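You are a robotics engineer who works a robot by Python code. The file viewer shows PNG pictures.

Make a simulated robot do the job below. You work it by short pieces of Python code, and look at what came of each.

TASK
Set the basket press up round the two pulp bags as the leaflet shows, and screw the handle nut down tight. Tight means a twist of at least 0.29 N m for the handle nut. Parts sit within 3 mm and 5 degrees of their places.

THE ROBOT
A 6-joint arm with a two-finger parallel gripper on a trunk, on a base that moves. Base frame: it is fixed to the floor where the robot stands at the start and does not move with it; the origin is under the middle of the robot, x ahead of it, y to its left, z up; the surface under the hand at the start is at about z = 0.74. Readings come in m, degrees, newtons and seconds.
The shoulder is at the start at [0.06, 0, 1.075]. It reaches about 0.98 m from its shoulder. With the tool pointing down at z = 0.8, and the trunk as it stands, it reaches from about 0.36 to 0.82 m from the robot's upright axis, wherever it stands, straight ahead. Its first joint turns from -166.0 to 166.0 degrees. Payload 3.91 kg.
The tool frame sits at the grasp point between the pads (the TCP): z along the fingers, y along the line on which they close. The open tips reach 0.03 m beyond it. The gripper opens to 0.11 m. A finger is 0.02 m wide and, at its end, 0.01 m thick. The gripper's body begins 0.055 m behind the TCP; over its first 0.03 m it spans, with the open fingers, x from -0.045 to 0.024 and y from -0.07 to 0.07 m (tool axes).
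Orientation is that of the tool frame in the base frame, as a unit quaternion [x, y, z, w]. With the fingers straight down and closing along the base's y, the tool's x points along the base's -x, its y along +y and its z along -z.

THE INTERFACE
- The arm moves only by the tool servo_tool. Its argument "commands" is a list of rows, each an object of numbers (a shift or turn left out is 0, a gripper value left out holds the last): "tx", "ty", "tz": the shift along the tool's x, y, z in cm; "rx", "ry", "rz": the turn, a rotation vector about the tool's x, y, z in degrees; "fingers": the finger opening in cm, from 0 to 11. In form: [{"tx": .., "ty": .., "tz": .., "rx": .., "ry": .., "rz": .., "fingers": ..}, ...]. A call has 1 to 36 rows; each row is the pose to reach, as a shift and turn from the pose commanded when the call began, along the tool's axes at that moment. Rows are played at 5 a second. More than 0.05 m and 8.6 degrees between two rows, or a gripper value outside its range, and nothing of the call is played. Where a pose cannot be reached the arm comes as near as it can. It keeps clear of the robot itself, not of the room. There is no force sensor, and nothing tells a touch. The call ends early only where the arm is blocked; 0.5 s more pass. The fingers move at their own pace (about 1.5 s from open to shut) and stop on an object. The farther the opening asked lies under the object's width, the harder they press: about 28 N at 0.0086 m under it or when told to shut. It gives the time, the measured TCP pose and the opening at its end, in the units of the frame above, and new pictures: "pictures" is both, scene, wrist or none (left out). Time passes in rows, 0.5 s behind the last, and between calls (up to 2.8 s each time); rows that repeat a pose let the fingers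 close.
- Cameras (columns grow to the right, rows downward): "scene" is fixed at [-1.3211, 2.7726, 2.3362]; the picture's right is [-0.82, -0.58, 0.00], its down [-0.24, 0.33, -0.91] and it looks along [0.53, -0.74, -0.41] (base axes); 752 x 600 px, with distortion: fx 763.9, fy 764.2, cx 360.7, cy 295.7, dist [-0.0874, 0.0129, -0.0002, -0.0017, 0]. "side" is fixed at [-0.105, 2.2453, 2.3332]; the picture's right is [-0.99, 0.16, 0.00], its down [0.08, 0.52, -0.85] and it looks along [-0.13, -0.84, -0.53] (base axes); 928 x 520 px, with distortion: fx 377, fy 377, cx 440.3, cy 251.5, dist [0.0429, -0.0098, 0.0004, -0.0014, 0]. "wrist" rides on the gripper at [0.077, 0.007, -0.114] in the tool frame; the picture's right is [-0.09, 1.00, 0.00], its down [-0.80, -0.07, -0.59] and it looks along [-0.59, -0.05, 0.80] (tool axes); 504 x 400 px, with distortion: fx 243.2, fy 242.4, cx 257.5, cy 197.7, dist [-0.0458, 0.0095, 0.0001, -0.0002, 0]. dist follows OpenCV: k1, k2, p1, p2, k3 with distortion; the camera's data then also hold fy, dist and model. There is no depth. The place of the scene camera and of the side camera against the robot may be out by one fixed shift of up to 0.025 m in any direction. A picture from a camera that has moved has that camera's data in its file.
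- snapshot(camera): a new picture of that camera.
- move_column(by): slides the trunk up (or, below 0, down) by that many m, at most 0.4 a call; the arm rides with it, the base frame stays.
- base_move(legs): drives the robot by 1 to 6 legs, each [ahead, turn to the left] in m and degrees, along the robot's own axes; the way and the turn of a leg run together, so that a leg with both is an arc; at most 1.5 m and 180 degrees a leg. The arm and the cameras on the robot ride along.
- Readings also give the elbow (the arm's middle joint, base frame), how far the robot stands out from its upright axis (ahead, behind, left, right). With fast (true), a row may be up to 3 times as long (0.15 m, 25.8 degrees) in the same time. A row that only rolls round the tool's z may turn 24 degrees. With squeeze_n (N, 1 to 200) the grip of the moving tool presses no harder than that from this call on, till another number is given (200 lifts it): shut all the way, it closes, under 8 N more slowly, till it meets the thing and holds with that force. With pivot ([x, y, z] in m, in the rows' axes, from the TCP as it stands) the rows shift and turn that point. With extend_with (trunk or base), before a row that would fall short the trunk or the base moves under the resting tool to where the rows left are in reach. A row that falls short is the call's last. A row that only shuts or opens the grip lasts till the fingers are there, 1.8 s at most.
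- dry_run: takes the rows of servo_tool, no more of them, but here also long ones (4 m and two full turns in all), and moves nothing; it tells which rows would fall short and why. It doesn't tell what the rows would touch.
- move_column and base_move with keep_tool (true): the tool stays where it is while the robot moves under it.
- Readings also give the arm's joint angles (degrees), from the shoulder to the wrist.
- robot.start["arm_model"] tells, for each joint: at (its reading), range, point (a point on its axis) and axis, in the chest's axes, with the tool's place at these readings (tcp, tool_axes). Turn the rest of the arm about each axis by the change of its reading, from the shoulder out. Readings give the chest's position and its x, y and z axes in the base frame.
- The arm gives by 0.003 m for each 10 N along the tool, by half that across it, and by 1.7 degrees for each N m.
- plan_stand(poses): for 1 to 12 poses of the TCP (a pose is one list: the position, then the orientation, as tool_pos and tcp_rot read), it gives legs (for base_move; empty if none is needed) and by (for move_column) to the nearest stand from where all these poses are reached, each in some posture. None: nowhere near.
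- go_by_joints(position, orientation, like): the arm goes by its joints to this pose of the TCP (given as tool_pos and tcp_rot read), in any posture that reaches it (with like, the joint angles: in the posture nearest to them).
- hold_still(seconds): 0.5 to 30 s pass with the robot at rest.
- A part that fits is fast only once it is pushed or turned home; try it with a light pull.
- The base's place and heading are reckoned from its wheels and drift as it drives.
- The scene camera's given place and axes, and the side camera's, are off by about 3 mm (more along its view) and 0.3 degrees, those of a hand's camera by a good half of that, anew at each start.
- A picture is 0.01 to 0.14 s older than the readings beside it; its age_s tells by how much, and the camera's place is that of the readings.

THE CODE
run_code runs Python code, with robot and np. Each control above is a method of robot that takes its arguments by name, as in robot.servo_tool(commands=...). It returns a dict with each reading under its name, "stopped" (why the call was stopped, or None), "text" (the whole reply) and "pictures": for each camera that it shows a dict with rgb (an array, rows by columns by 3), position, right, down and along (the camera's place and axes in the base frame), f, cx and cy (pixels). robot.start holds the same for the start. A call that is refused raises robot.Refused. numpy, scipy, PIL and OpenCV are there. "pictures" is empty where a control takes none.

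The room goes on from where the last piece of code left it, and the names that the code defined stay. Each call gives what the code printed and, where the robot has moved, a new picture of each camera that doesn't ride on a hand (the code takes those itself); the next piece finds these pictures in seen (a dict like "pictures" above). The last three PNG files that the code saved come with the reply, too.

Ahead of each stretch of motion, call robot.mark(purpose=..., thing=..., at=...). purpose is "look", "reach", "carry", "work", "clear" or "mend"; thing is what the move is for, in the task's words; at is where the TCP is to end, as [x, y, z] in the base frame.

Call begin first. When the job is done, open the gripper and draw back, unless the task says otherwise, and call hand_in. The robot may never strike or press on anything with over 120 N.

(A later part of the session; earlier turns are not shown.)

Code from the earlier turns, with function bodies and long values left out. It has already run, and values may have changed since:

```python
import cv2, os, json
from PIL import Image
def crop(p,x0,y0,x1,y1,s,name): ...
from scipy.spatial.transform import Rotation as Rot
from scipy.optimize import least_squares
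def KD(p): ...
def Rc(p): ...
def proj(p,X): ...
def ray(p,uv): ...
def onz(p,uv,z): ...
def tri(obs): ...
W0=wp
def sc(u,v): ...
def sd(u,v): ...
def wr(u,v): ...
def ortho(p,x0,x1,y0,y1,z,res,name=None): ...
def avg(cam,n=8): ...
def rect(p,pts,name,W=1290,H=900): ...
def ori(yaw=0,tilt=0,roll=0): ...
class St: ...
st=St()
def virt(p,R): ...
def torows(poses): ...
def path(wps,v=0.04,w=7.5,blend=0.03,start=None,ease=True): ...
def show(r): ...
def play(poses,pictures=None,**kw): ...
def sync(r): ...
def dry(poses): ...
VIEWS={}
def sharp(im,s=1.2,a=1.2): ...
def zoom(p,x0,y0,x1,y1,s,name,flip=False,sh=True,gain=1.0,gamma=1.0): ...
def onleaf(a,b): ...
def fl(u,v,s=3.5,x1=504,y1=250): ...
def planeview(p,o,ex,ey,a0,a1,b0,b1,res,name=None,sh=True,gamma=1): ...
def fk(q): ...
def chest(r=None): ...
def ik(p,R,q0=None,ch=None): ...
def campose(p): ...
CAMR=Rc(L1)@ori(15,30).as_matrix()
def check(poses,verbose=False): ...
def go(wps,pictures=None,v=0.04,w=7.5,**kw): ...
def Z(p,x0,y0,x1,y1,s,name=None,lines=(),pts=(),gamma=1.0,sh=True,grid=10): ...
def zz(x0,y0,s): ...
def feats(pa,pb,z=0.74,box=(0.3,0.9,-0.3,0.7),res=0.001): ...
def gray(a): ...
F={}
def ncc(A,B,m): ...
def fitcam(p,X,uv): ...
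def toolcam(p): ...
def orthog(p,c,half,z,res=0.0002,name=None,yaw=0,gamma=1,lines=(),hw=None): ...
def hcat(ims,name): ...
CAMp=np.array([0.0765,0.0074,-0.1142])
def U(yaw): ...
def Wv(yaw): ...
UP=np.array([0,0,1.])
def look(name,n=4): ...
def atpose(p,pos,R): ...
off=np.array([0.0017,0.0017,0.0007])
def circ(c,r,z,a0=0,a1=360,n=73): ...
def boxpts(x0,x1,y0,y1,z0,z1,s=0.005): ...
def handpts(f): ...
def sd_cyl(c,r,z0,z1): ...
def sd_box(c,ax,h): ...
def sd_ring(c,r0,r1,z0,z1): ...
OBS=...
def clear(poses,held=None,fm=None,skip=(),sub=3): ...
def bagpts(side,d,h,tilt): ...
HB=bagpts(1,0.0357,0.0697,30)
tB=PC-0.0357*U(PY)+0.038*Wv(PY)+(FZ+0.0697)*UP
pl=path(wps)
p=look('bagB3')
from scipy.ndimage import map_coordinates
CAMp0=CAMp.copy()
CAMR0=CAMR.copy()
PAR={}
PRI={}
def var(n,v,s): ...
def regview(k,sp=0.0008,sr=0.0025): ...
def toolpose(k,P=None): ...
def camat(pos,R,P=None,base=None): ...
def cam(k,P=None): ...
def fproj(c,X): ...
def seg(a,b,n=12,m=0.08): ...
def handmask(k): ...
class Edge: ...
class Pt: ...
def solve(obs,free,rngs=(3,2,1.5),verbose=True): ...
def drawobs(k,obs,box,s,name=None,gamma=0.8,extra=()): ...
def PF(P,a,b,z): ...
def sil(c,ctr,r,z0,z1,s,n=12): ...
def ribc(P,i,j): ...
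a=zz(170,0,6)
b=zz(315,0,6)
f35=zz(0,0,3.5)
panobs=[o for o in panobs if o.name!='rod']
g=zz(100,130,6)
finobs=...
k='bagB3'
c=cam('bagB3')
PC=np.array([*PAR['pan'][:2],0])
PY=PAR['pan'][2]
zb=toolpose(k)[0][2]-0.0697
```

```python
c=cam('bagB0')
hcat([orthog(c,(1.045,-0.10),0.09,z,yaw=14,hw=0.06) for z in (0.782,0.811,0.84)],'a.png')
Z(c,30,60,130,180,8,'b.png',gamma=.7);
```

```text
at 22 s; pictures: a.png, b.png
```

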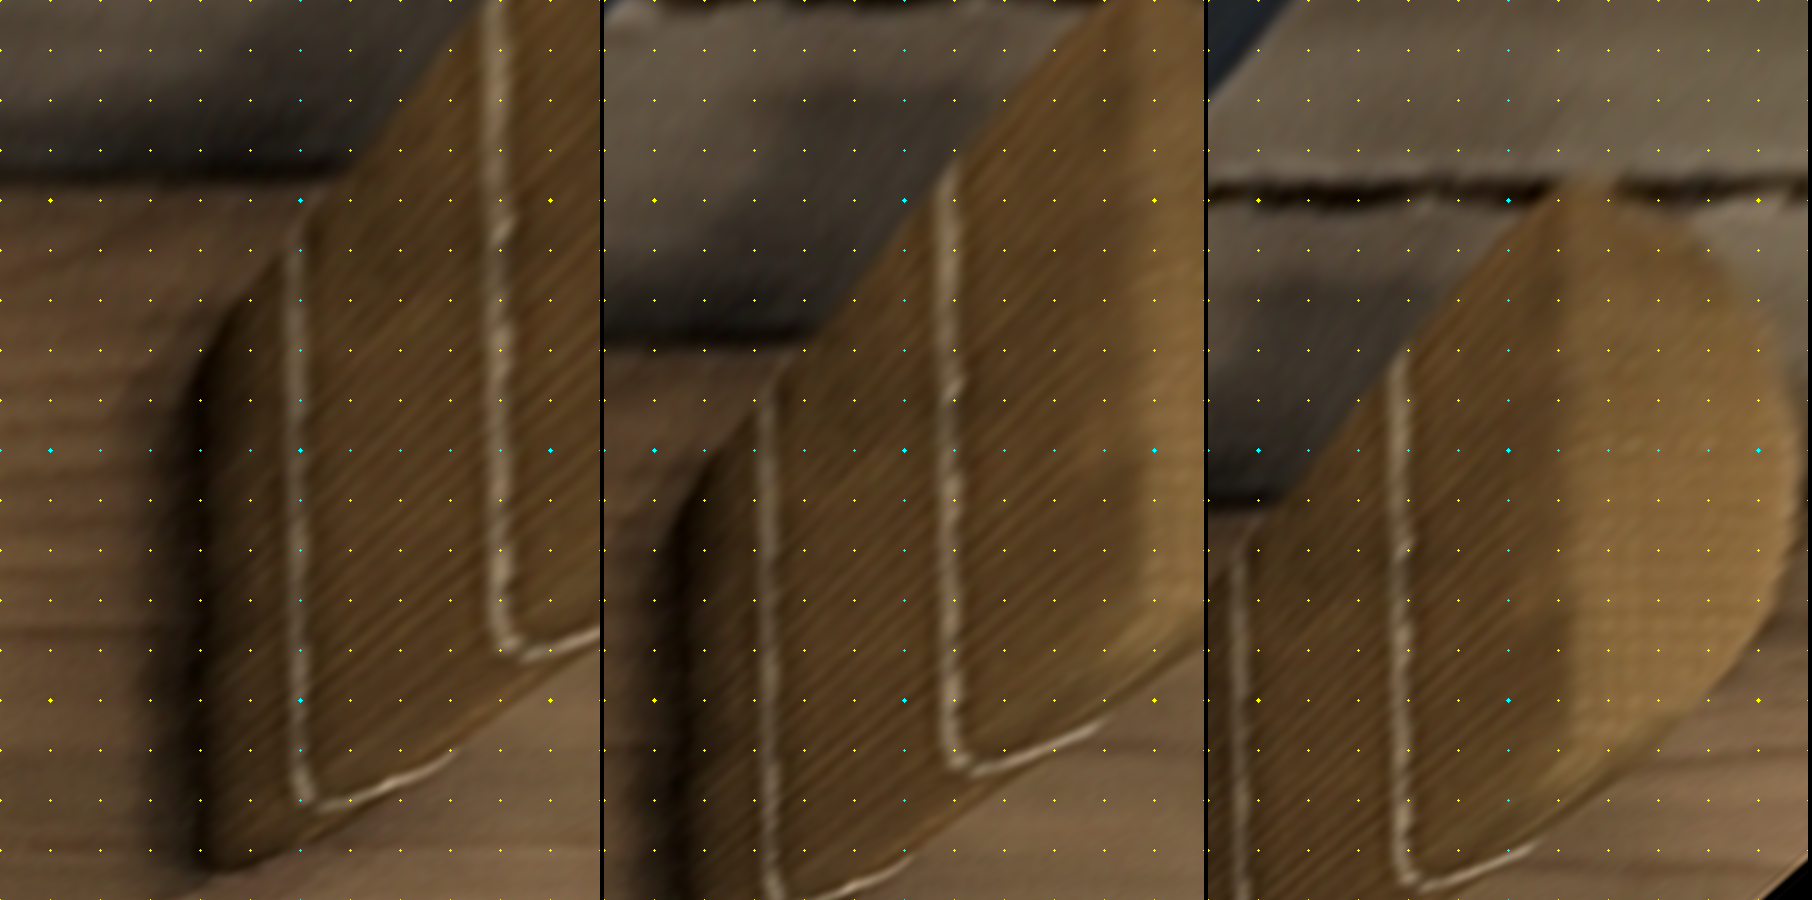

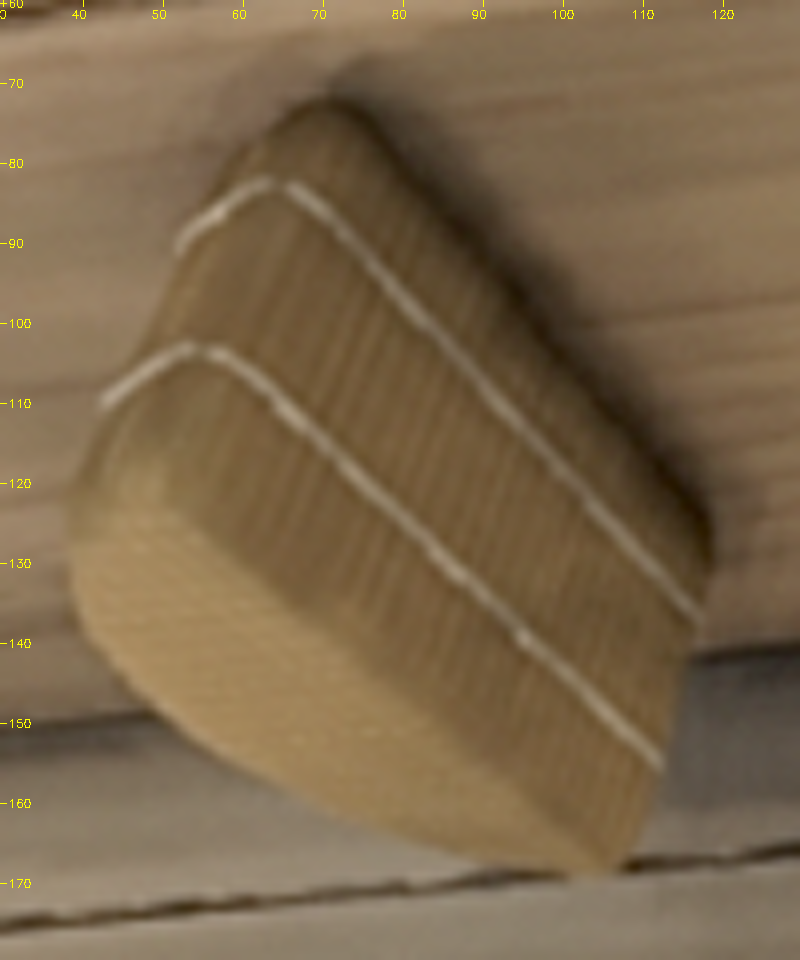

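```python
FZ=0.7845
OBS['rod']=sd_cyl(PC,0.009,0.78,1.019); OBS['rim']=sd_ring(PC,0.126,0.136,0.77,0.803)
RP=ori(PY,30)
tB=st.p-0.0028*U(PY)-0.005*Wv(PY); tB[2]=0.854
pl=path([dict(p=tB+0.015*UP+0.001*Wv(PY),R=RP,v=0.02),dict(p=tB+0.004*UP,v=0.012),dict(p=tB,v=0.005)],ease=False); pl+=[(tB,RP,0)]
clear(pl,HB,fm=5.2); play(pl)
p=look('bagB4'); p['open']=0.052; p['excl']=VIEWS['bagB3']['excl']; regview('bagB4')
d=np.abs(p['rgb'].astype(int)-VIEWS['bagB3']['rgb']).sum(2)
hcat([Z(cam('bagB3'),190,50,320,200,6),Z(cam('bagB4'),160,20,320,200,6)],'a.png')
```

```text
clear: held/rod 3.9@2, fing/rod 5.5@0, body/rod 13.7@0, held/table 31.3@3
t 23.0 pos [0.5074, 0.2554, 0.8631] err mm [-0.5 -1.1  9.1] deg [0.93 0.12 0.46] open 0.052 j [-25.1, 32.6, 0.0, 135.4, 80.2, 30.9, -156.9] stopped None
bagB4 cam-cmd mm [ 0.8 -0.2  9.3] deg [0.79 0.09 0.52]
at 23 s; pictures: scene, side, a.png
```

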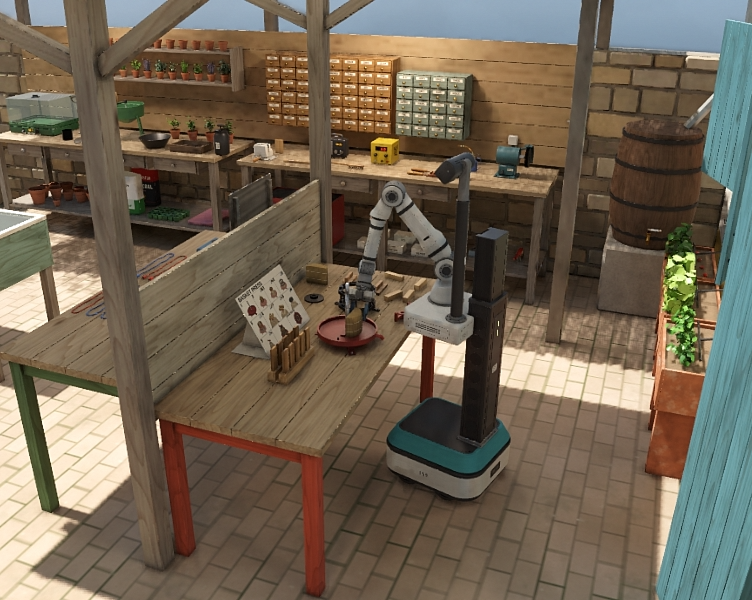

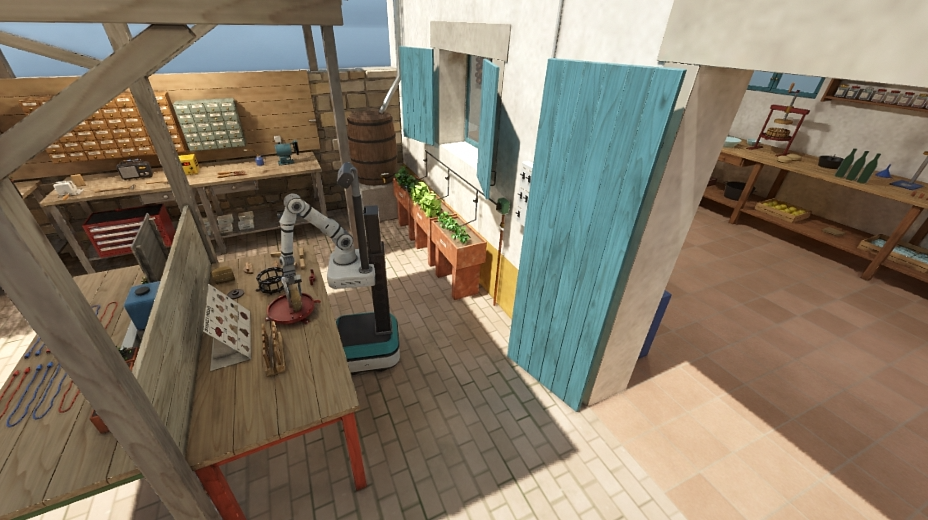

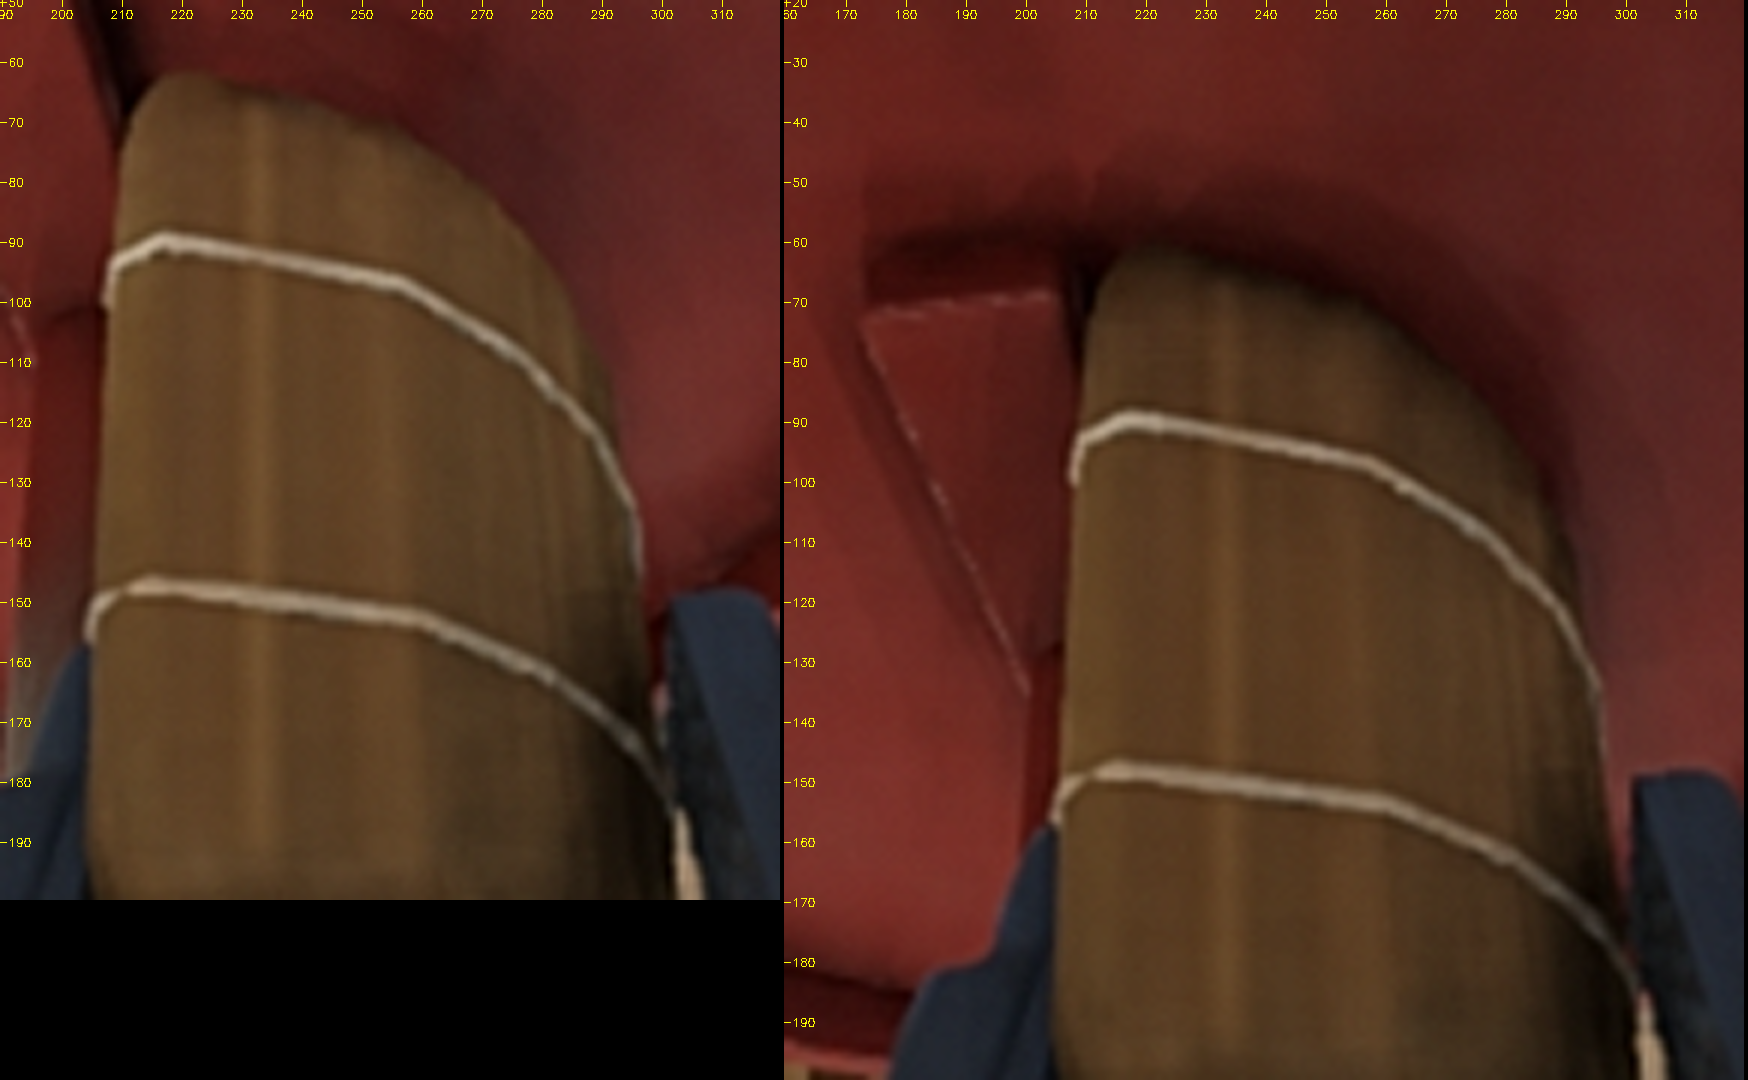

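```python
print(st.last['text']); print(len(pl))
p=VIEWS['bagB4']; cm=p.pop('cmd'); regview('bagB4')
def panedges(k,a0=0,a1=360):
    return [Edge(k,lambda P,c:circ(P['pan'],P['rim'][0],P['rim'][2],a0,a1,50),name='out',sig=0.6),Edge(k,lambda P,c:circ(P['pan'],P['rim'][1],P['rim'][2],0,360,60),name='in',sig=0.6)]
o4=panedges('bagB4',-10,215)
solve(o4,['v_bagB4'],verbose=2); print(toolpose('bagB4')[0]-st.p,(toolpose('bagB4')[1]*st.R.inv()).as_rotvec(degrees=True))
c=cam('bagB4'); zb=toolpose('bagB4')[0][2]-0.0697
hcat([orthog(c,PC,0.08,z,yaw=PY,hw=0.06) for z in (zb+0.058,zb+0.022,PAR['rib'][2])],'a.png')
drawobs('bagB4',o4,(0,0,504,250),3.5,'b.png');
sn=robot.snapshot(camera='side')['pictures']['side']; sn2=robot.snapshot(camera='scene')['pictures']['scene']
hcat([Z(sn,265,275,325,330,12),Z(sn2,320,290,385,355,11)],'c.png')
```

```text
time_s: 23.0
tool_pos: [0.5074, 0.2554, 0.8631]
tcp_rot: [0.765, -0.586, -0.211, -0.163]
opening: 0.052
joint angles: [-25.1, 32.6, 0.0, 135.4, 80.2, 30.9, -156.9]
elbow: [0.4319, 0.1034, 1.3902]
joints allow a turn about the tool's z of: [330.0, -10.0]
trunk travel left (down, up): [-0.5, 0.11]
robot x, y, heading: [0.1472, 0.002, -0.2]
stands out: [0.445, 0.26, 0.287, 0.263]
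chest position: [0.1483, -0.0009, 1.0755]
chest axes: [[1.0, 0.0012, 0.0012], [-0.0012, 1.0, 0.0003], [-0.0012, -0.0003, 1.0]]
4
v_bagB4 [ 0.0009  0.0012  0.0005 -0.0007  0.0015 -0.0001] +- [0.0003 0.0003 0.0002 0.0018 0.0016 0.0025]
   bagB4 out 24 mean -0.27 rms 0.36
   bagB4 in 27 mean 0.22 rms 0.34
[0.001  0.0006 0.0097] [0.8201 0.1913 0.4844]
at 23 s; pictures: a.png, b.png, c.png
```

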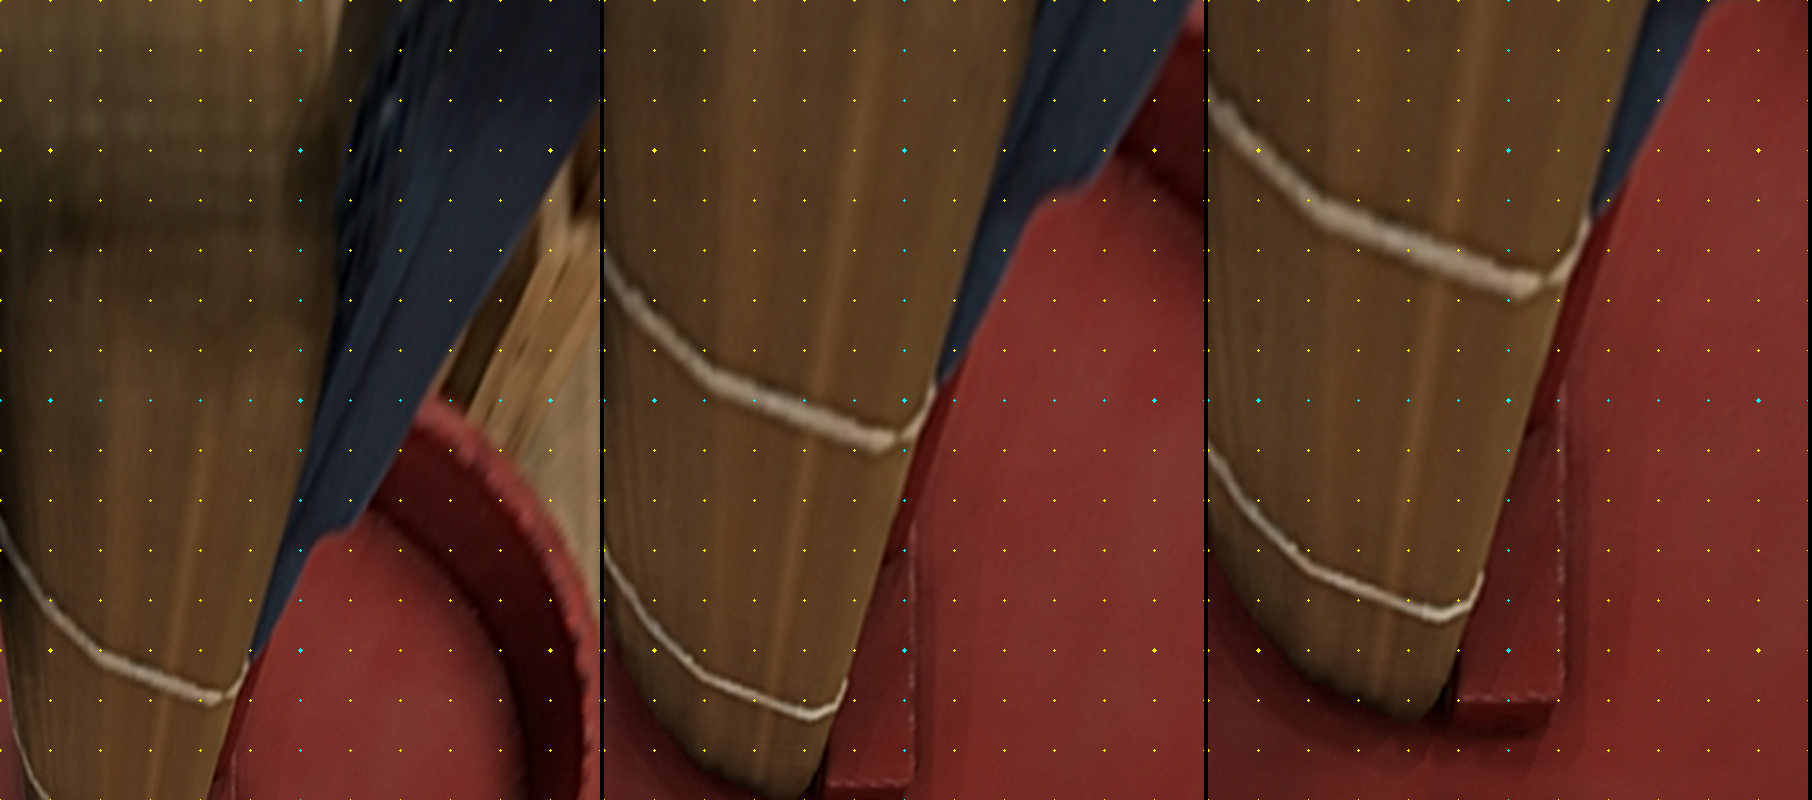

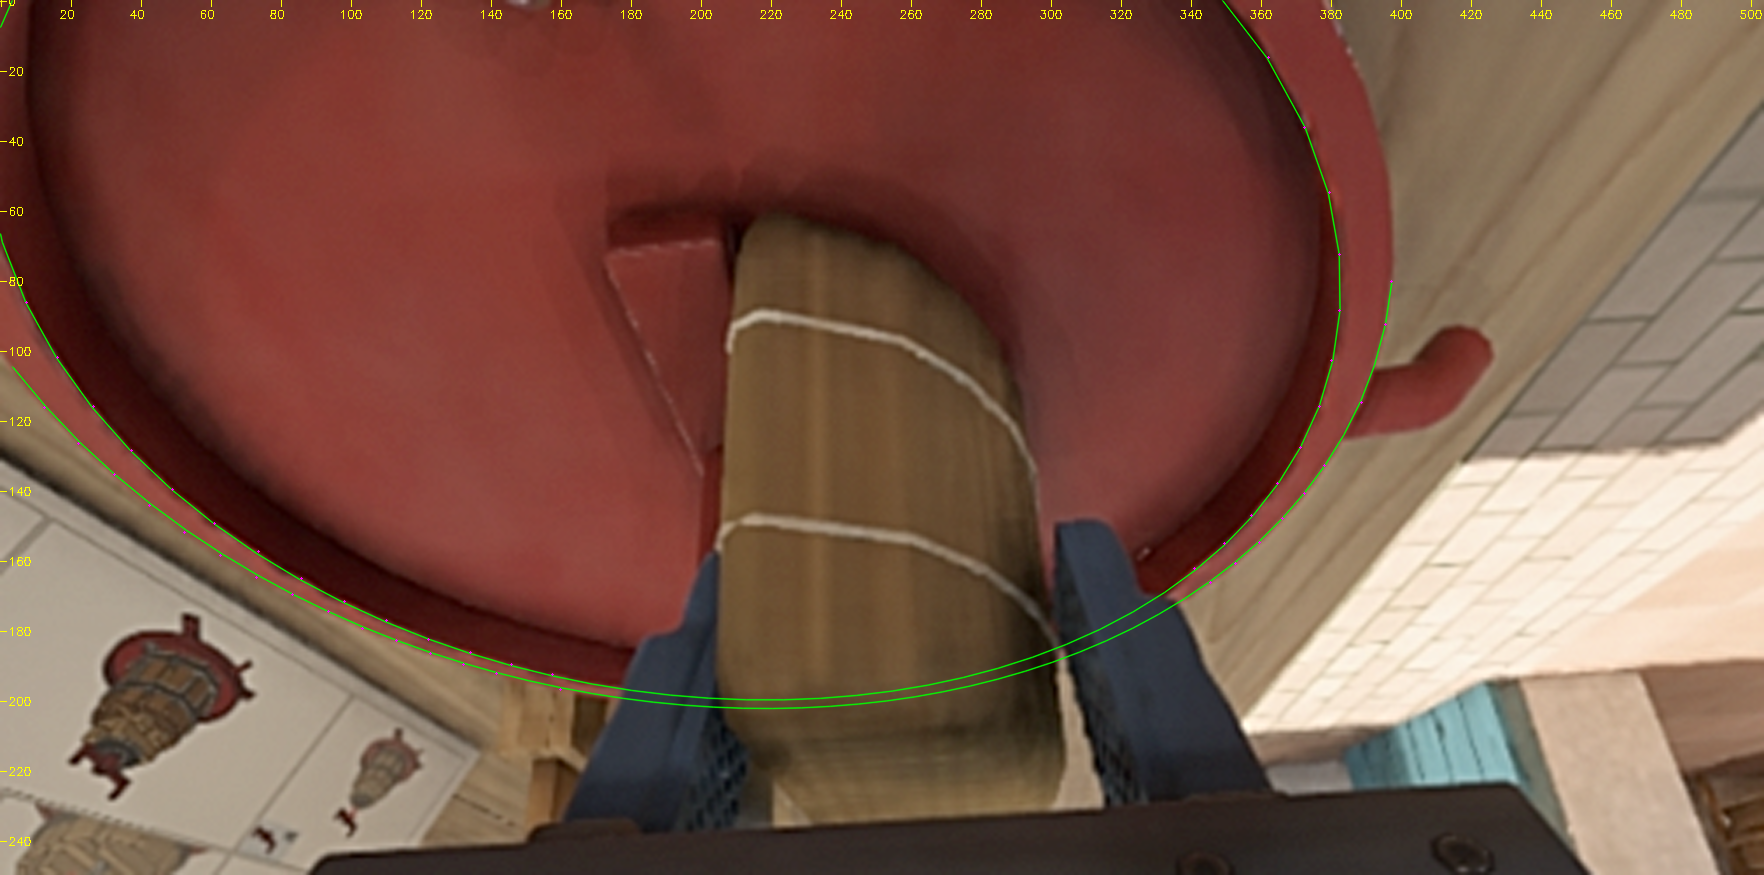

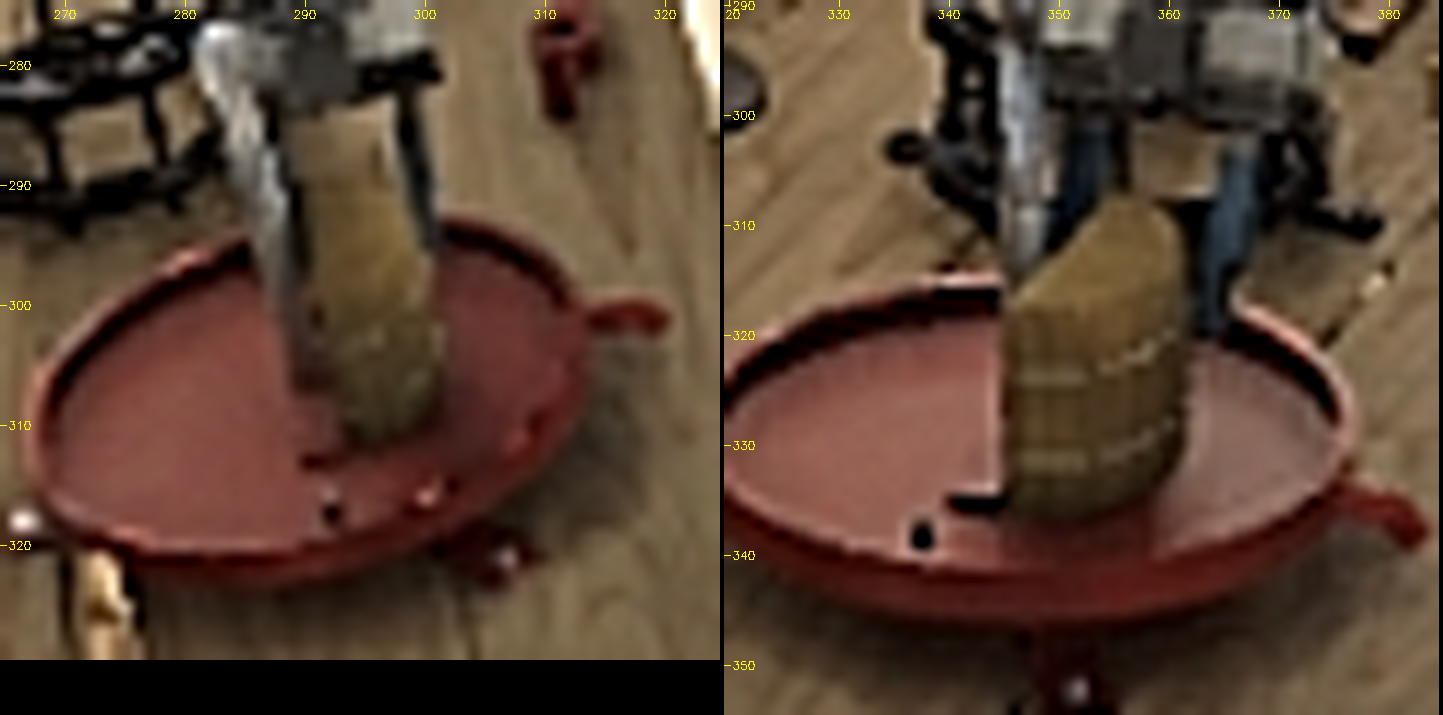

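```python
robot.mark(purpose='mend',thing='pulp bag',at=(tB+0.0022*Wv(PY)).tolist())
t2=tB+0.0022*Wv(PY); t2[2]=0.8545
pl=[(tB+0.011*UP,RP,0),(t2+0.012*UP,RP,0),(t2+0.011*UP,RP,0),(t2+0.005*UP,RP,0),(t2,RP,0),(t2,RP,0)]
r=play(pl); print(r['chest position'],r['chest axes'])
p=look('bagB5'); p['open']=0.052; p['excl']=VIEWS['bagB3']['excl']; regview('bagB5')
o5=panedges('bagB5',-10,215); solve(o5,['v_bagB5'],verbose=2); print(toolpose('bagB5')[0]-st.p,(toolpose('bagB5')[1]*st.R.inv()).as_rotvec(degrees=True))
c=cam('bagB5'); zb=toolpose('bagB5')[0][2]-0.0697
hcat([orthog(c,PC,0.08,z,yaw=PY,hw=0.06) for z in (zb+0.058,zb+0.022,PAR['rib'][2])],'a.png')
```

```text
t 24.3 pos [0.5057, 0.2542, 0.8624] err mm [-0.1 -1.7  7.9] deg [1.16 0.16 0.12] open 0.0523 j [-25.0, 32.5, 0.0, 135.9, 81.0, 30.9, -157.5] stopped None
[0.1485, -0.0011, 1.0755] [[1.0, 0.0012, 0.0011], [-0.0012, 1.0, 0.0005], [-0.0011, -0.0005, 1.0]]
bagB5 cam-cmd mm [ 0.8 -1.9  8.3] deg [0.87 0.17 0.16]
v_bagB5 [-0.0016  0.0035  0.0001  0.0022  0.0071  0.0017] +- [0.0004 0.0003 0.0002 0.0019 0.0018 0.0025]
   bagB5 out 18 mean -0.07 rms 0.50
   bagB5 in 24 mean -0.01 rms 0.41
[-0.0014  0.0023  0.0055] [0.8032 0.5162 0.1918]
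at 24 s; pictures: scene, side, a.png
```

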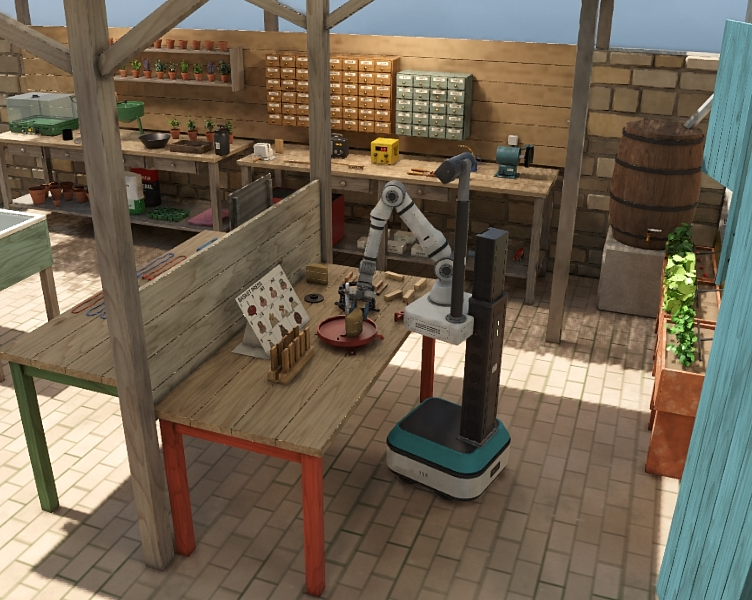

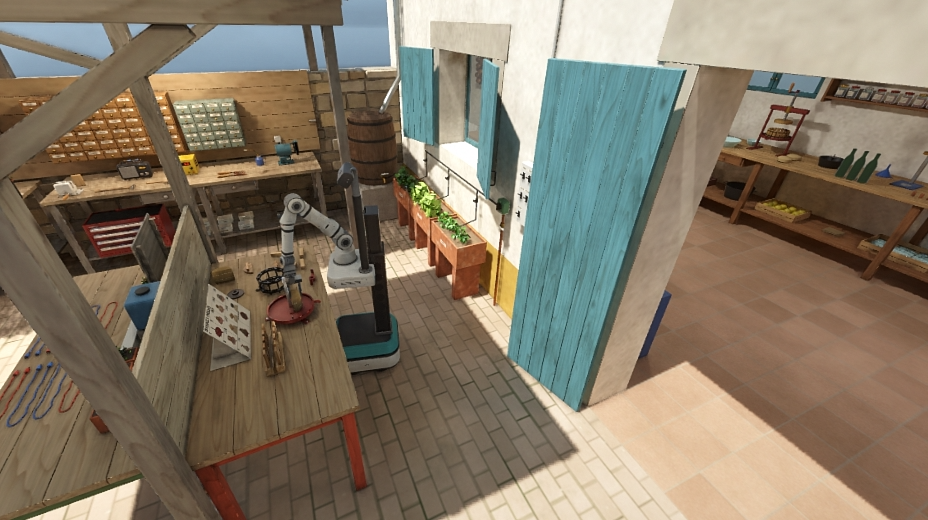

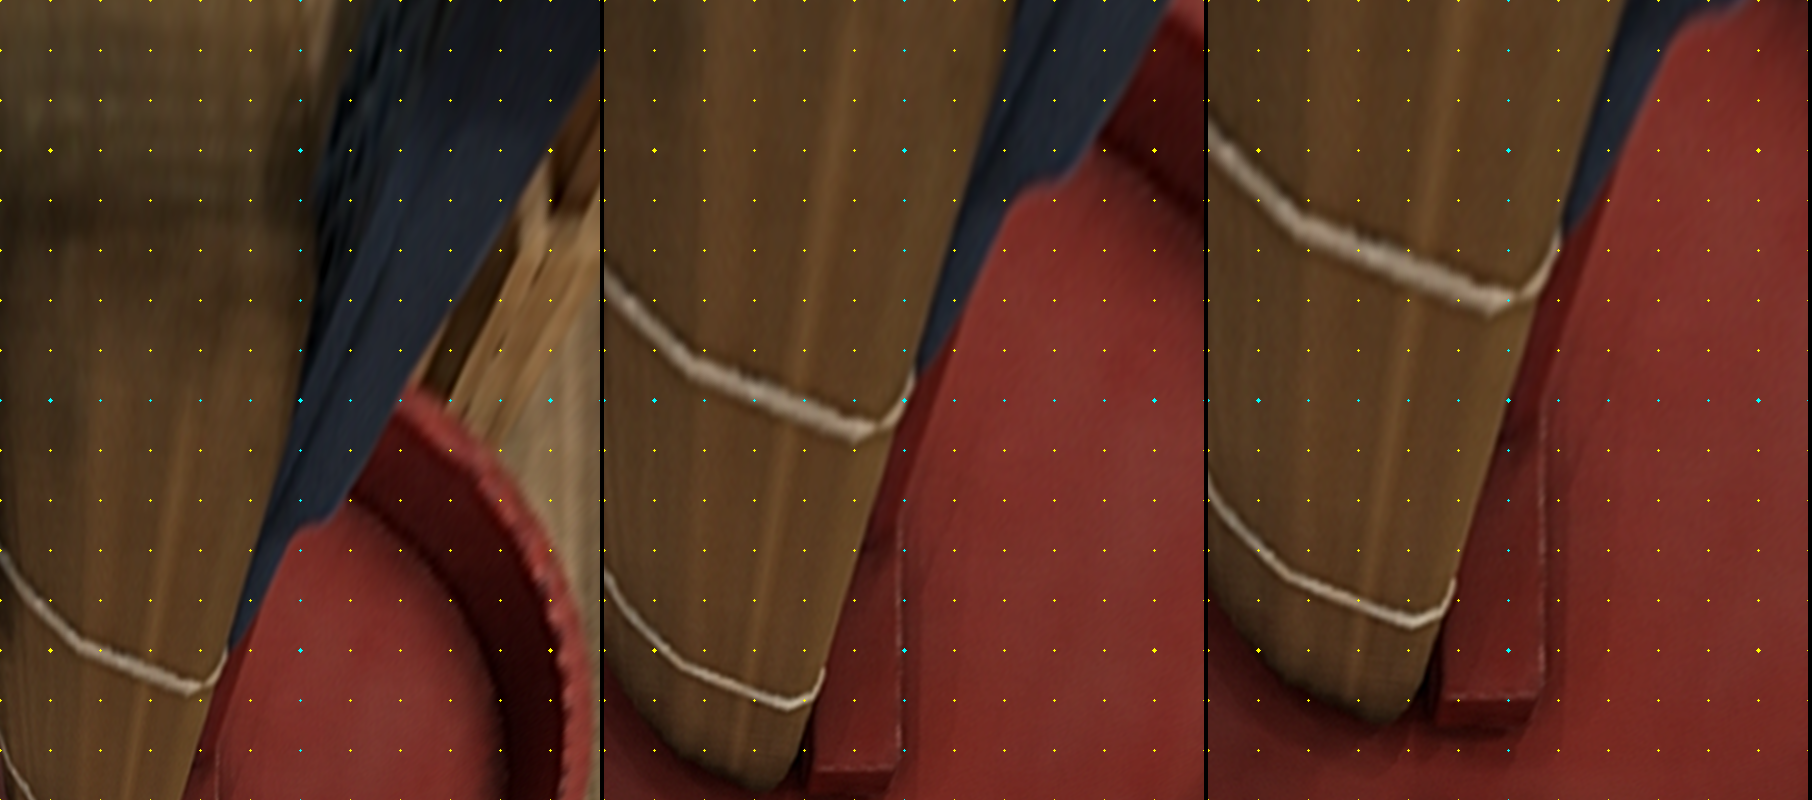

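```python
p=VIEWS['bagB5']; p.pop('cmd'); regview('bagB5')
o5=panedges('bagB5',-10,215); solve(o5,['v_bagB5'],rngs=(4,3,2),verbose=2); print(toolpose('bagB5')[0],toolpose('bagB5')[0]-st.p,(toolpose('bagB5')[1]*st.R.inv()).as_rotvec(degrees=True))
print('stand corner',tri([(cam('bagB0'),f35(1221,342)),(cam('bagB1'),f35(1204,361)),(cam('bagB2'),f35(1291,452))]))
for z in np.arange(0.738,0.756,0.002):
    A=ortho(cam('bagB0'),0.97,1.04,0.07,0.15,z,0.0005);B=ortho(cam('bagB2'),0.97,1.04,0.07,0.15,z,0.0005);C_=ortho(cam('bagB1'),0.97,1.04,0.07,0.15,z,0.0005); m=np.ones(A.shape[:2],bool); print(round(z,3),round(ncc(A,B,m),3),round(ncc(C_,B,m),3),end='; ')
c=cam('bagB5'); zt=toolpose('bagB5')[0][2]
hcat([orthog(c,PC,0.08,z,yaw=PY,hw=0.06) for z in (zt-0.0117,zt-0.0477,PAR['rib'][2])],'a.png')
```

```text
v_bagB5 [ 0.0009  0.0014  0.001  -0.0004  0.0011 -0.0001] +- [0.0003 0.0003 0.0002 0.0018 0.0017 0.0025]
   bagB5 out 21 mean -0.30 rms 0.44
   bagB5 in 26 mean 0.22 rms 0.37
[0.507  0.2555 0.8636] [ 0.0012 -0.0005  0.0091] [0.9938 0.2242 0.1385]
stand corner (array([0.9857, 0.3028, 0.7413]), [array([-0. , -0.3]), array([0.1, 0.6]), array([-0. , -0.2])])
0.738 0.429 0.687; 0.74 0.487 0.782; 0.742 0.501 0.862; 0.744 0.468 0.913; 0.746 0.415 0.927; 0.748 0.342 0.894; 0.75 0.242 0.816; 0.752 0.13 0.694; 0.754 -0.002 0.522; 0.756 -0.096 0.324;
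at 24 s; pictures: a.png
```

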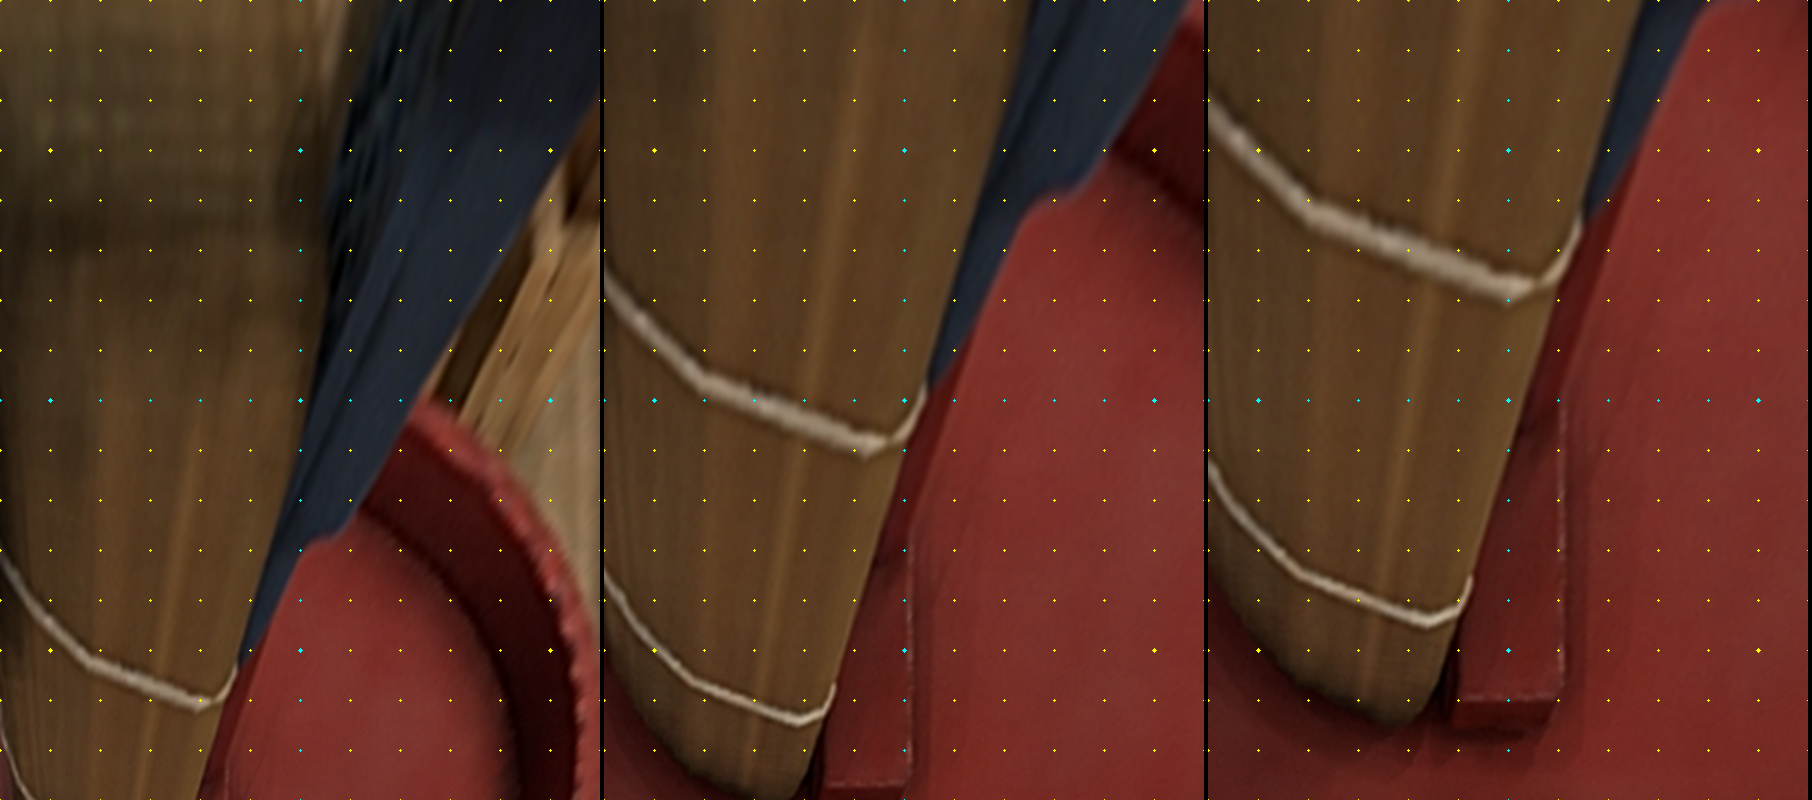

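```python
TZ=0.743
t3=tB-0.0005*Wv(PY)+0.0008*U(PY); t3[2]=0.8625
robot.mark(purpose='carry',thing='pulp bag',at=t3.tolist())
pl=[(t2*[1,1,0]+0.8655*UP,RP,0),(t3+0.003*UP,RP,0),(t3,RP,0),(t3,RP,0)]
r=play(pl)
robot.mark(purpose='clear',thing='pulp bag',at=(t3-RP.apply([0,0,0.085])).tolist())
pl=[(t3,RP,6.4)]+path([dict(p=t3-RP.apply([0,0,0.045]),f=6.8,v=0.025),dict(p=t3-RP.apply([0,0,0.085]),f=9.0)],start=(t3,RP,6.4))
clear(pl,fm=6.6); play(pl)
p=look('bagB6'); p['open']=st.last['opening']; p['excl']=[[(215,30),(300,60),(300,200),(190,240),(190,60)]]; regview('bagB6')
o6=panedges('bagB6',-10,215); solve(o6,['v_bagB6'],rngs=(4,3,2),verbose=2); print(toolpose('bagB6')[0]-st.p,(toolpose('bagB6')[1]*st.R.inv()).as_rotvec(degrees=True))
def bagline(side,z,b0=0.012,R=0.0645):
    t=np.linspace(np.arcsin(b0/R),np.pi-np.arcsin(b0/R),30); X=[PF(PAR,R*np.cos(x),side*R*np.sin(x),z) for x in t]; return np.array(X+X[:1])
c=cam('bagB6'); drawobs('bagB6',o6,(0,0,504,250),3.5,'b.png')
hcat([orthog(c,PC,0.08,z,yaw=PY,hw=0.065,lines=[bagline(1,z)]) for z in (0.852,0.816,0.881)],'a.png')
```

```text
t 25.2 pos [0.5075, 0.2562, 0.8631] err mm [-0.7 -1.2  0.6] deg [0.93 0.12 0.46] open 0.052 j [-25.3, 32.3, 0.0, 135.6, 80.3, 30.8, -156.7] stopped None
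clear: fing/rod 4.2@0, body/rod 14.9@0
t 27.3 pos [0.518, 0.2138, 0.9347] err mm [-0.9 -2.4 -1.4] deg [ 0.12 -0.37  0.01] open 0.0897 j [-18.8, 20.1, 0.0, 136.7, 58.7, 35.6, -138.3] stopped None
bagB6 cam-cmd mm [ 0.8 -2.  -0.5] deg [-0.15 -0.19  0.04]
v_bagB6 [ 0.0009  0.0006 -0.0004 -0.0009  0.0002 -0.0007] +- [0.0003 0.0003 0.0003 0.0019 0.0015 0.0024]
   bagB6 out 27 mean -0.00 rms 0.21
   bagB6 in 34 mean -0.06 rms 0.36
[ 0.0009 -0.0009 -0.001 ] [-0.0638 -0.175  -0.0222]
at 27 s; pictures: scene, side, b.png, a.png
```

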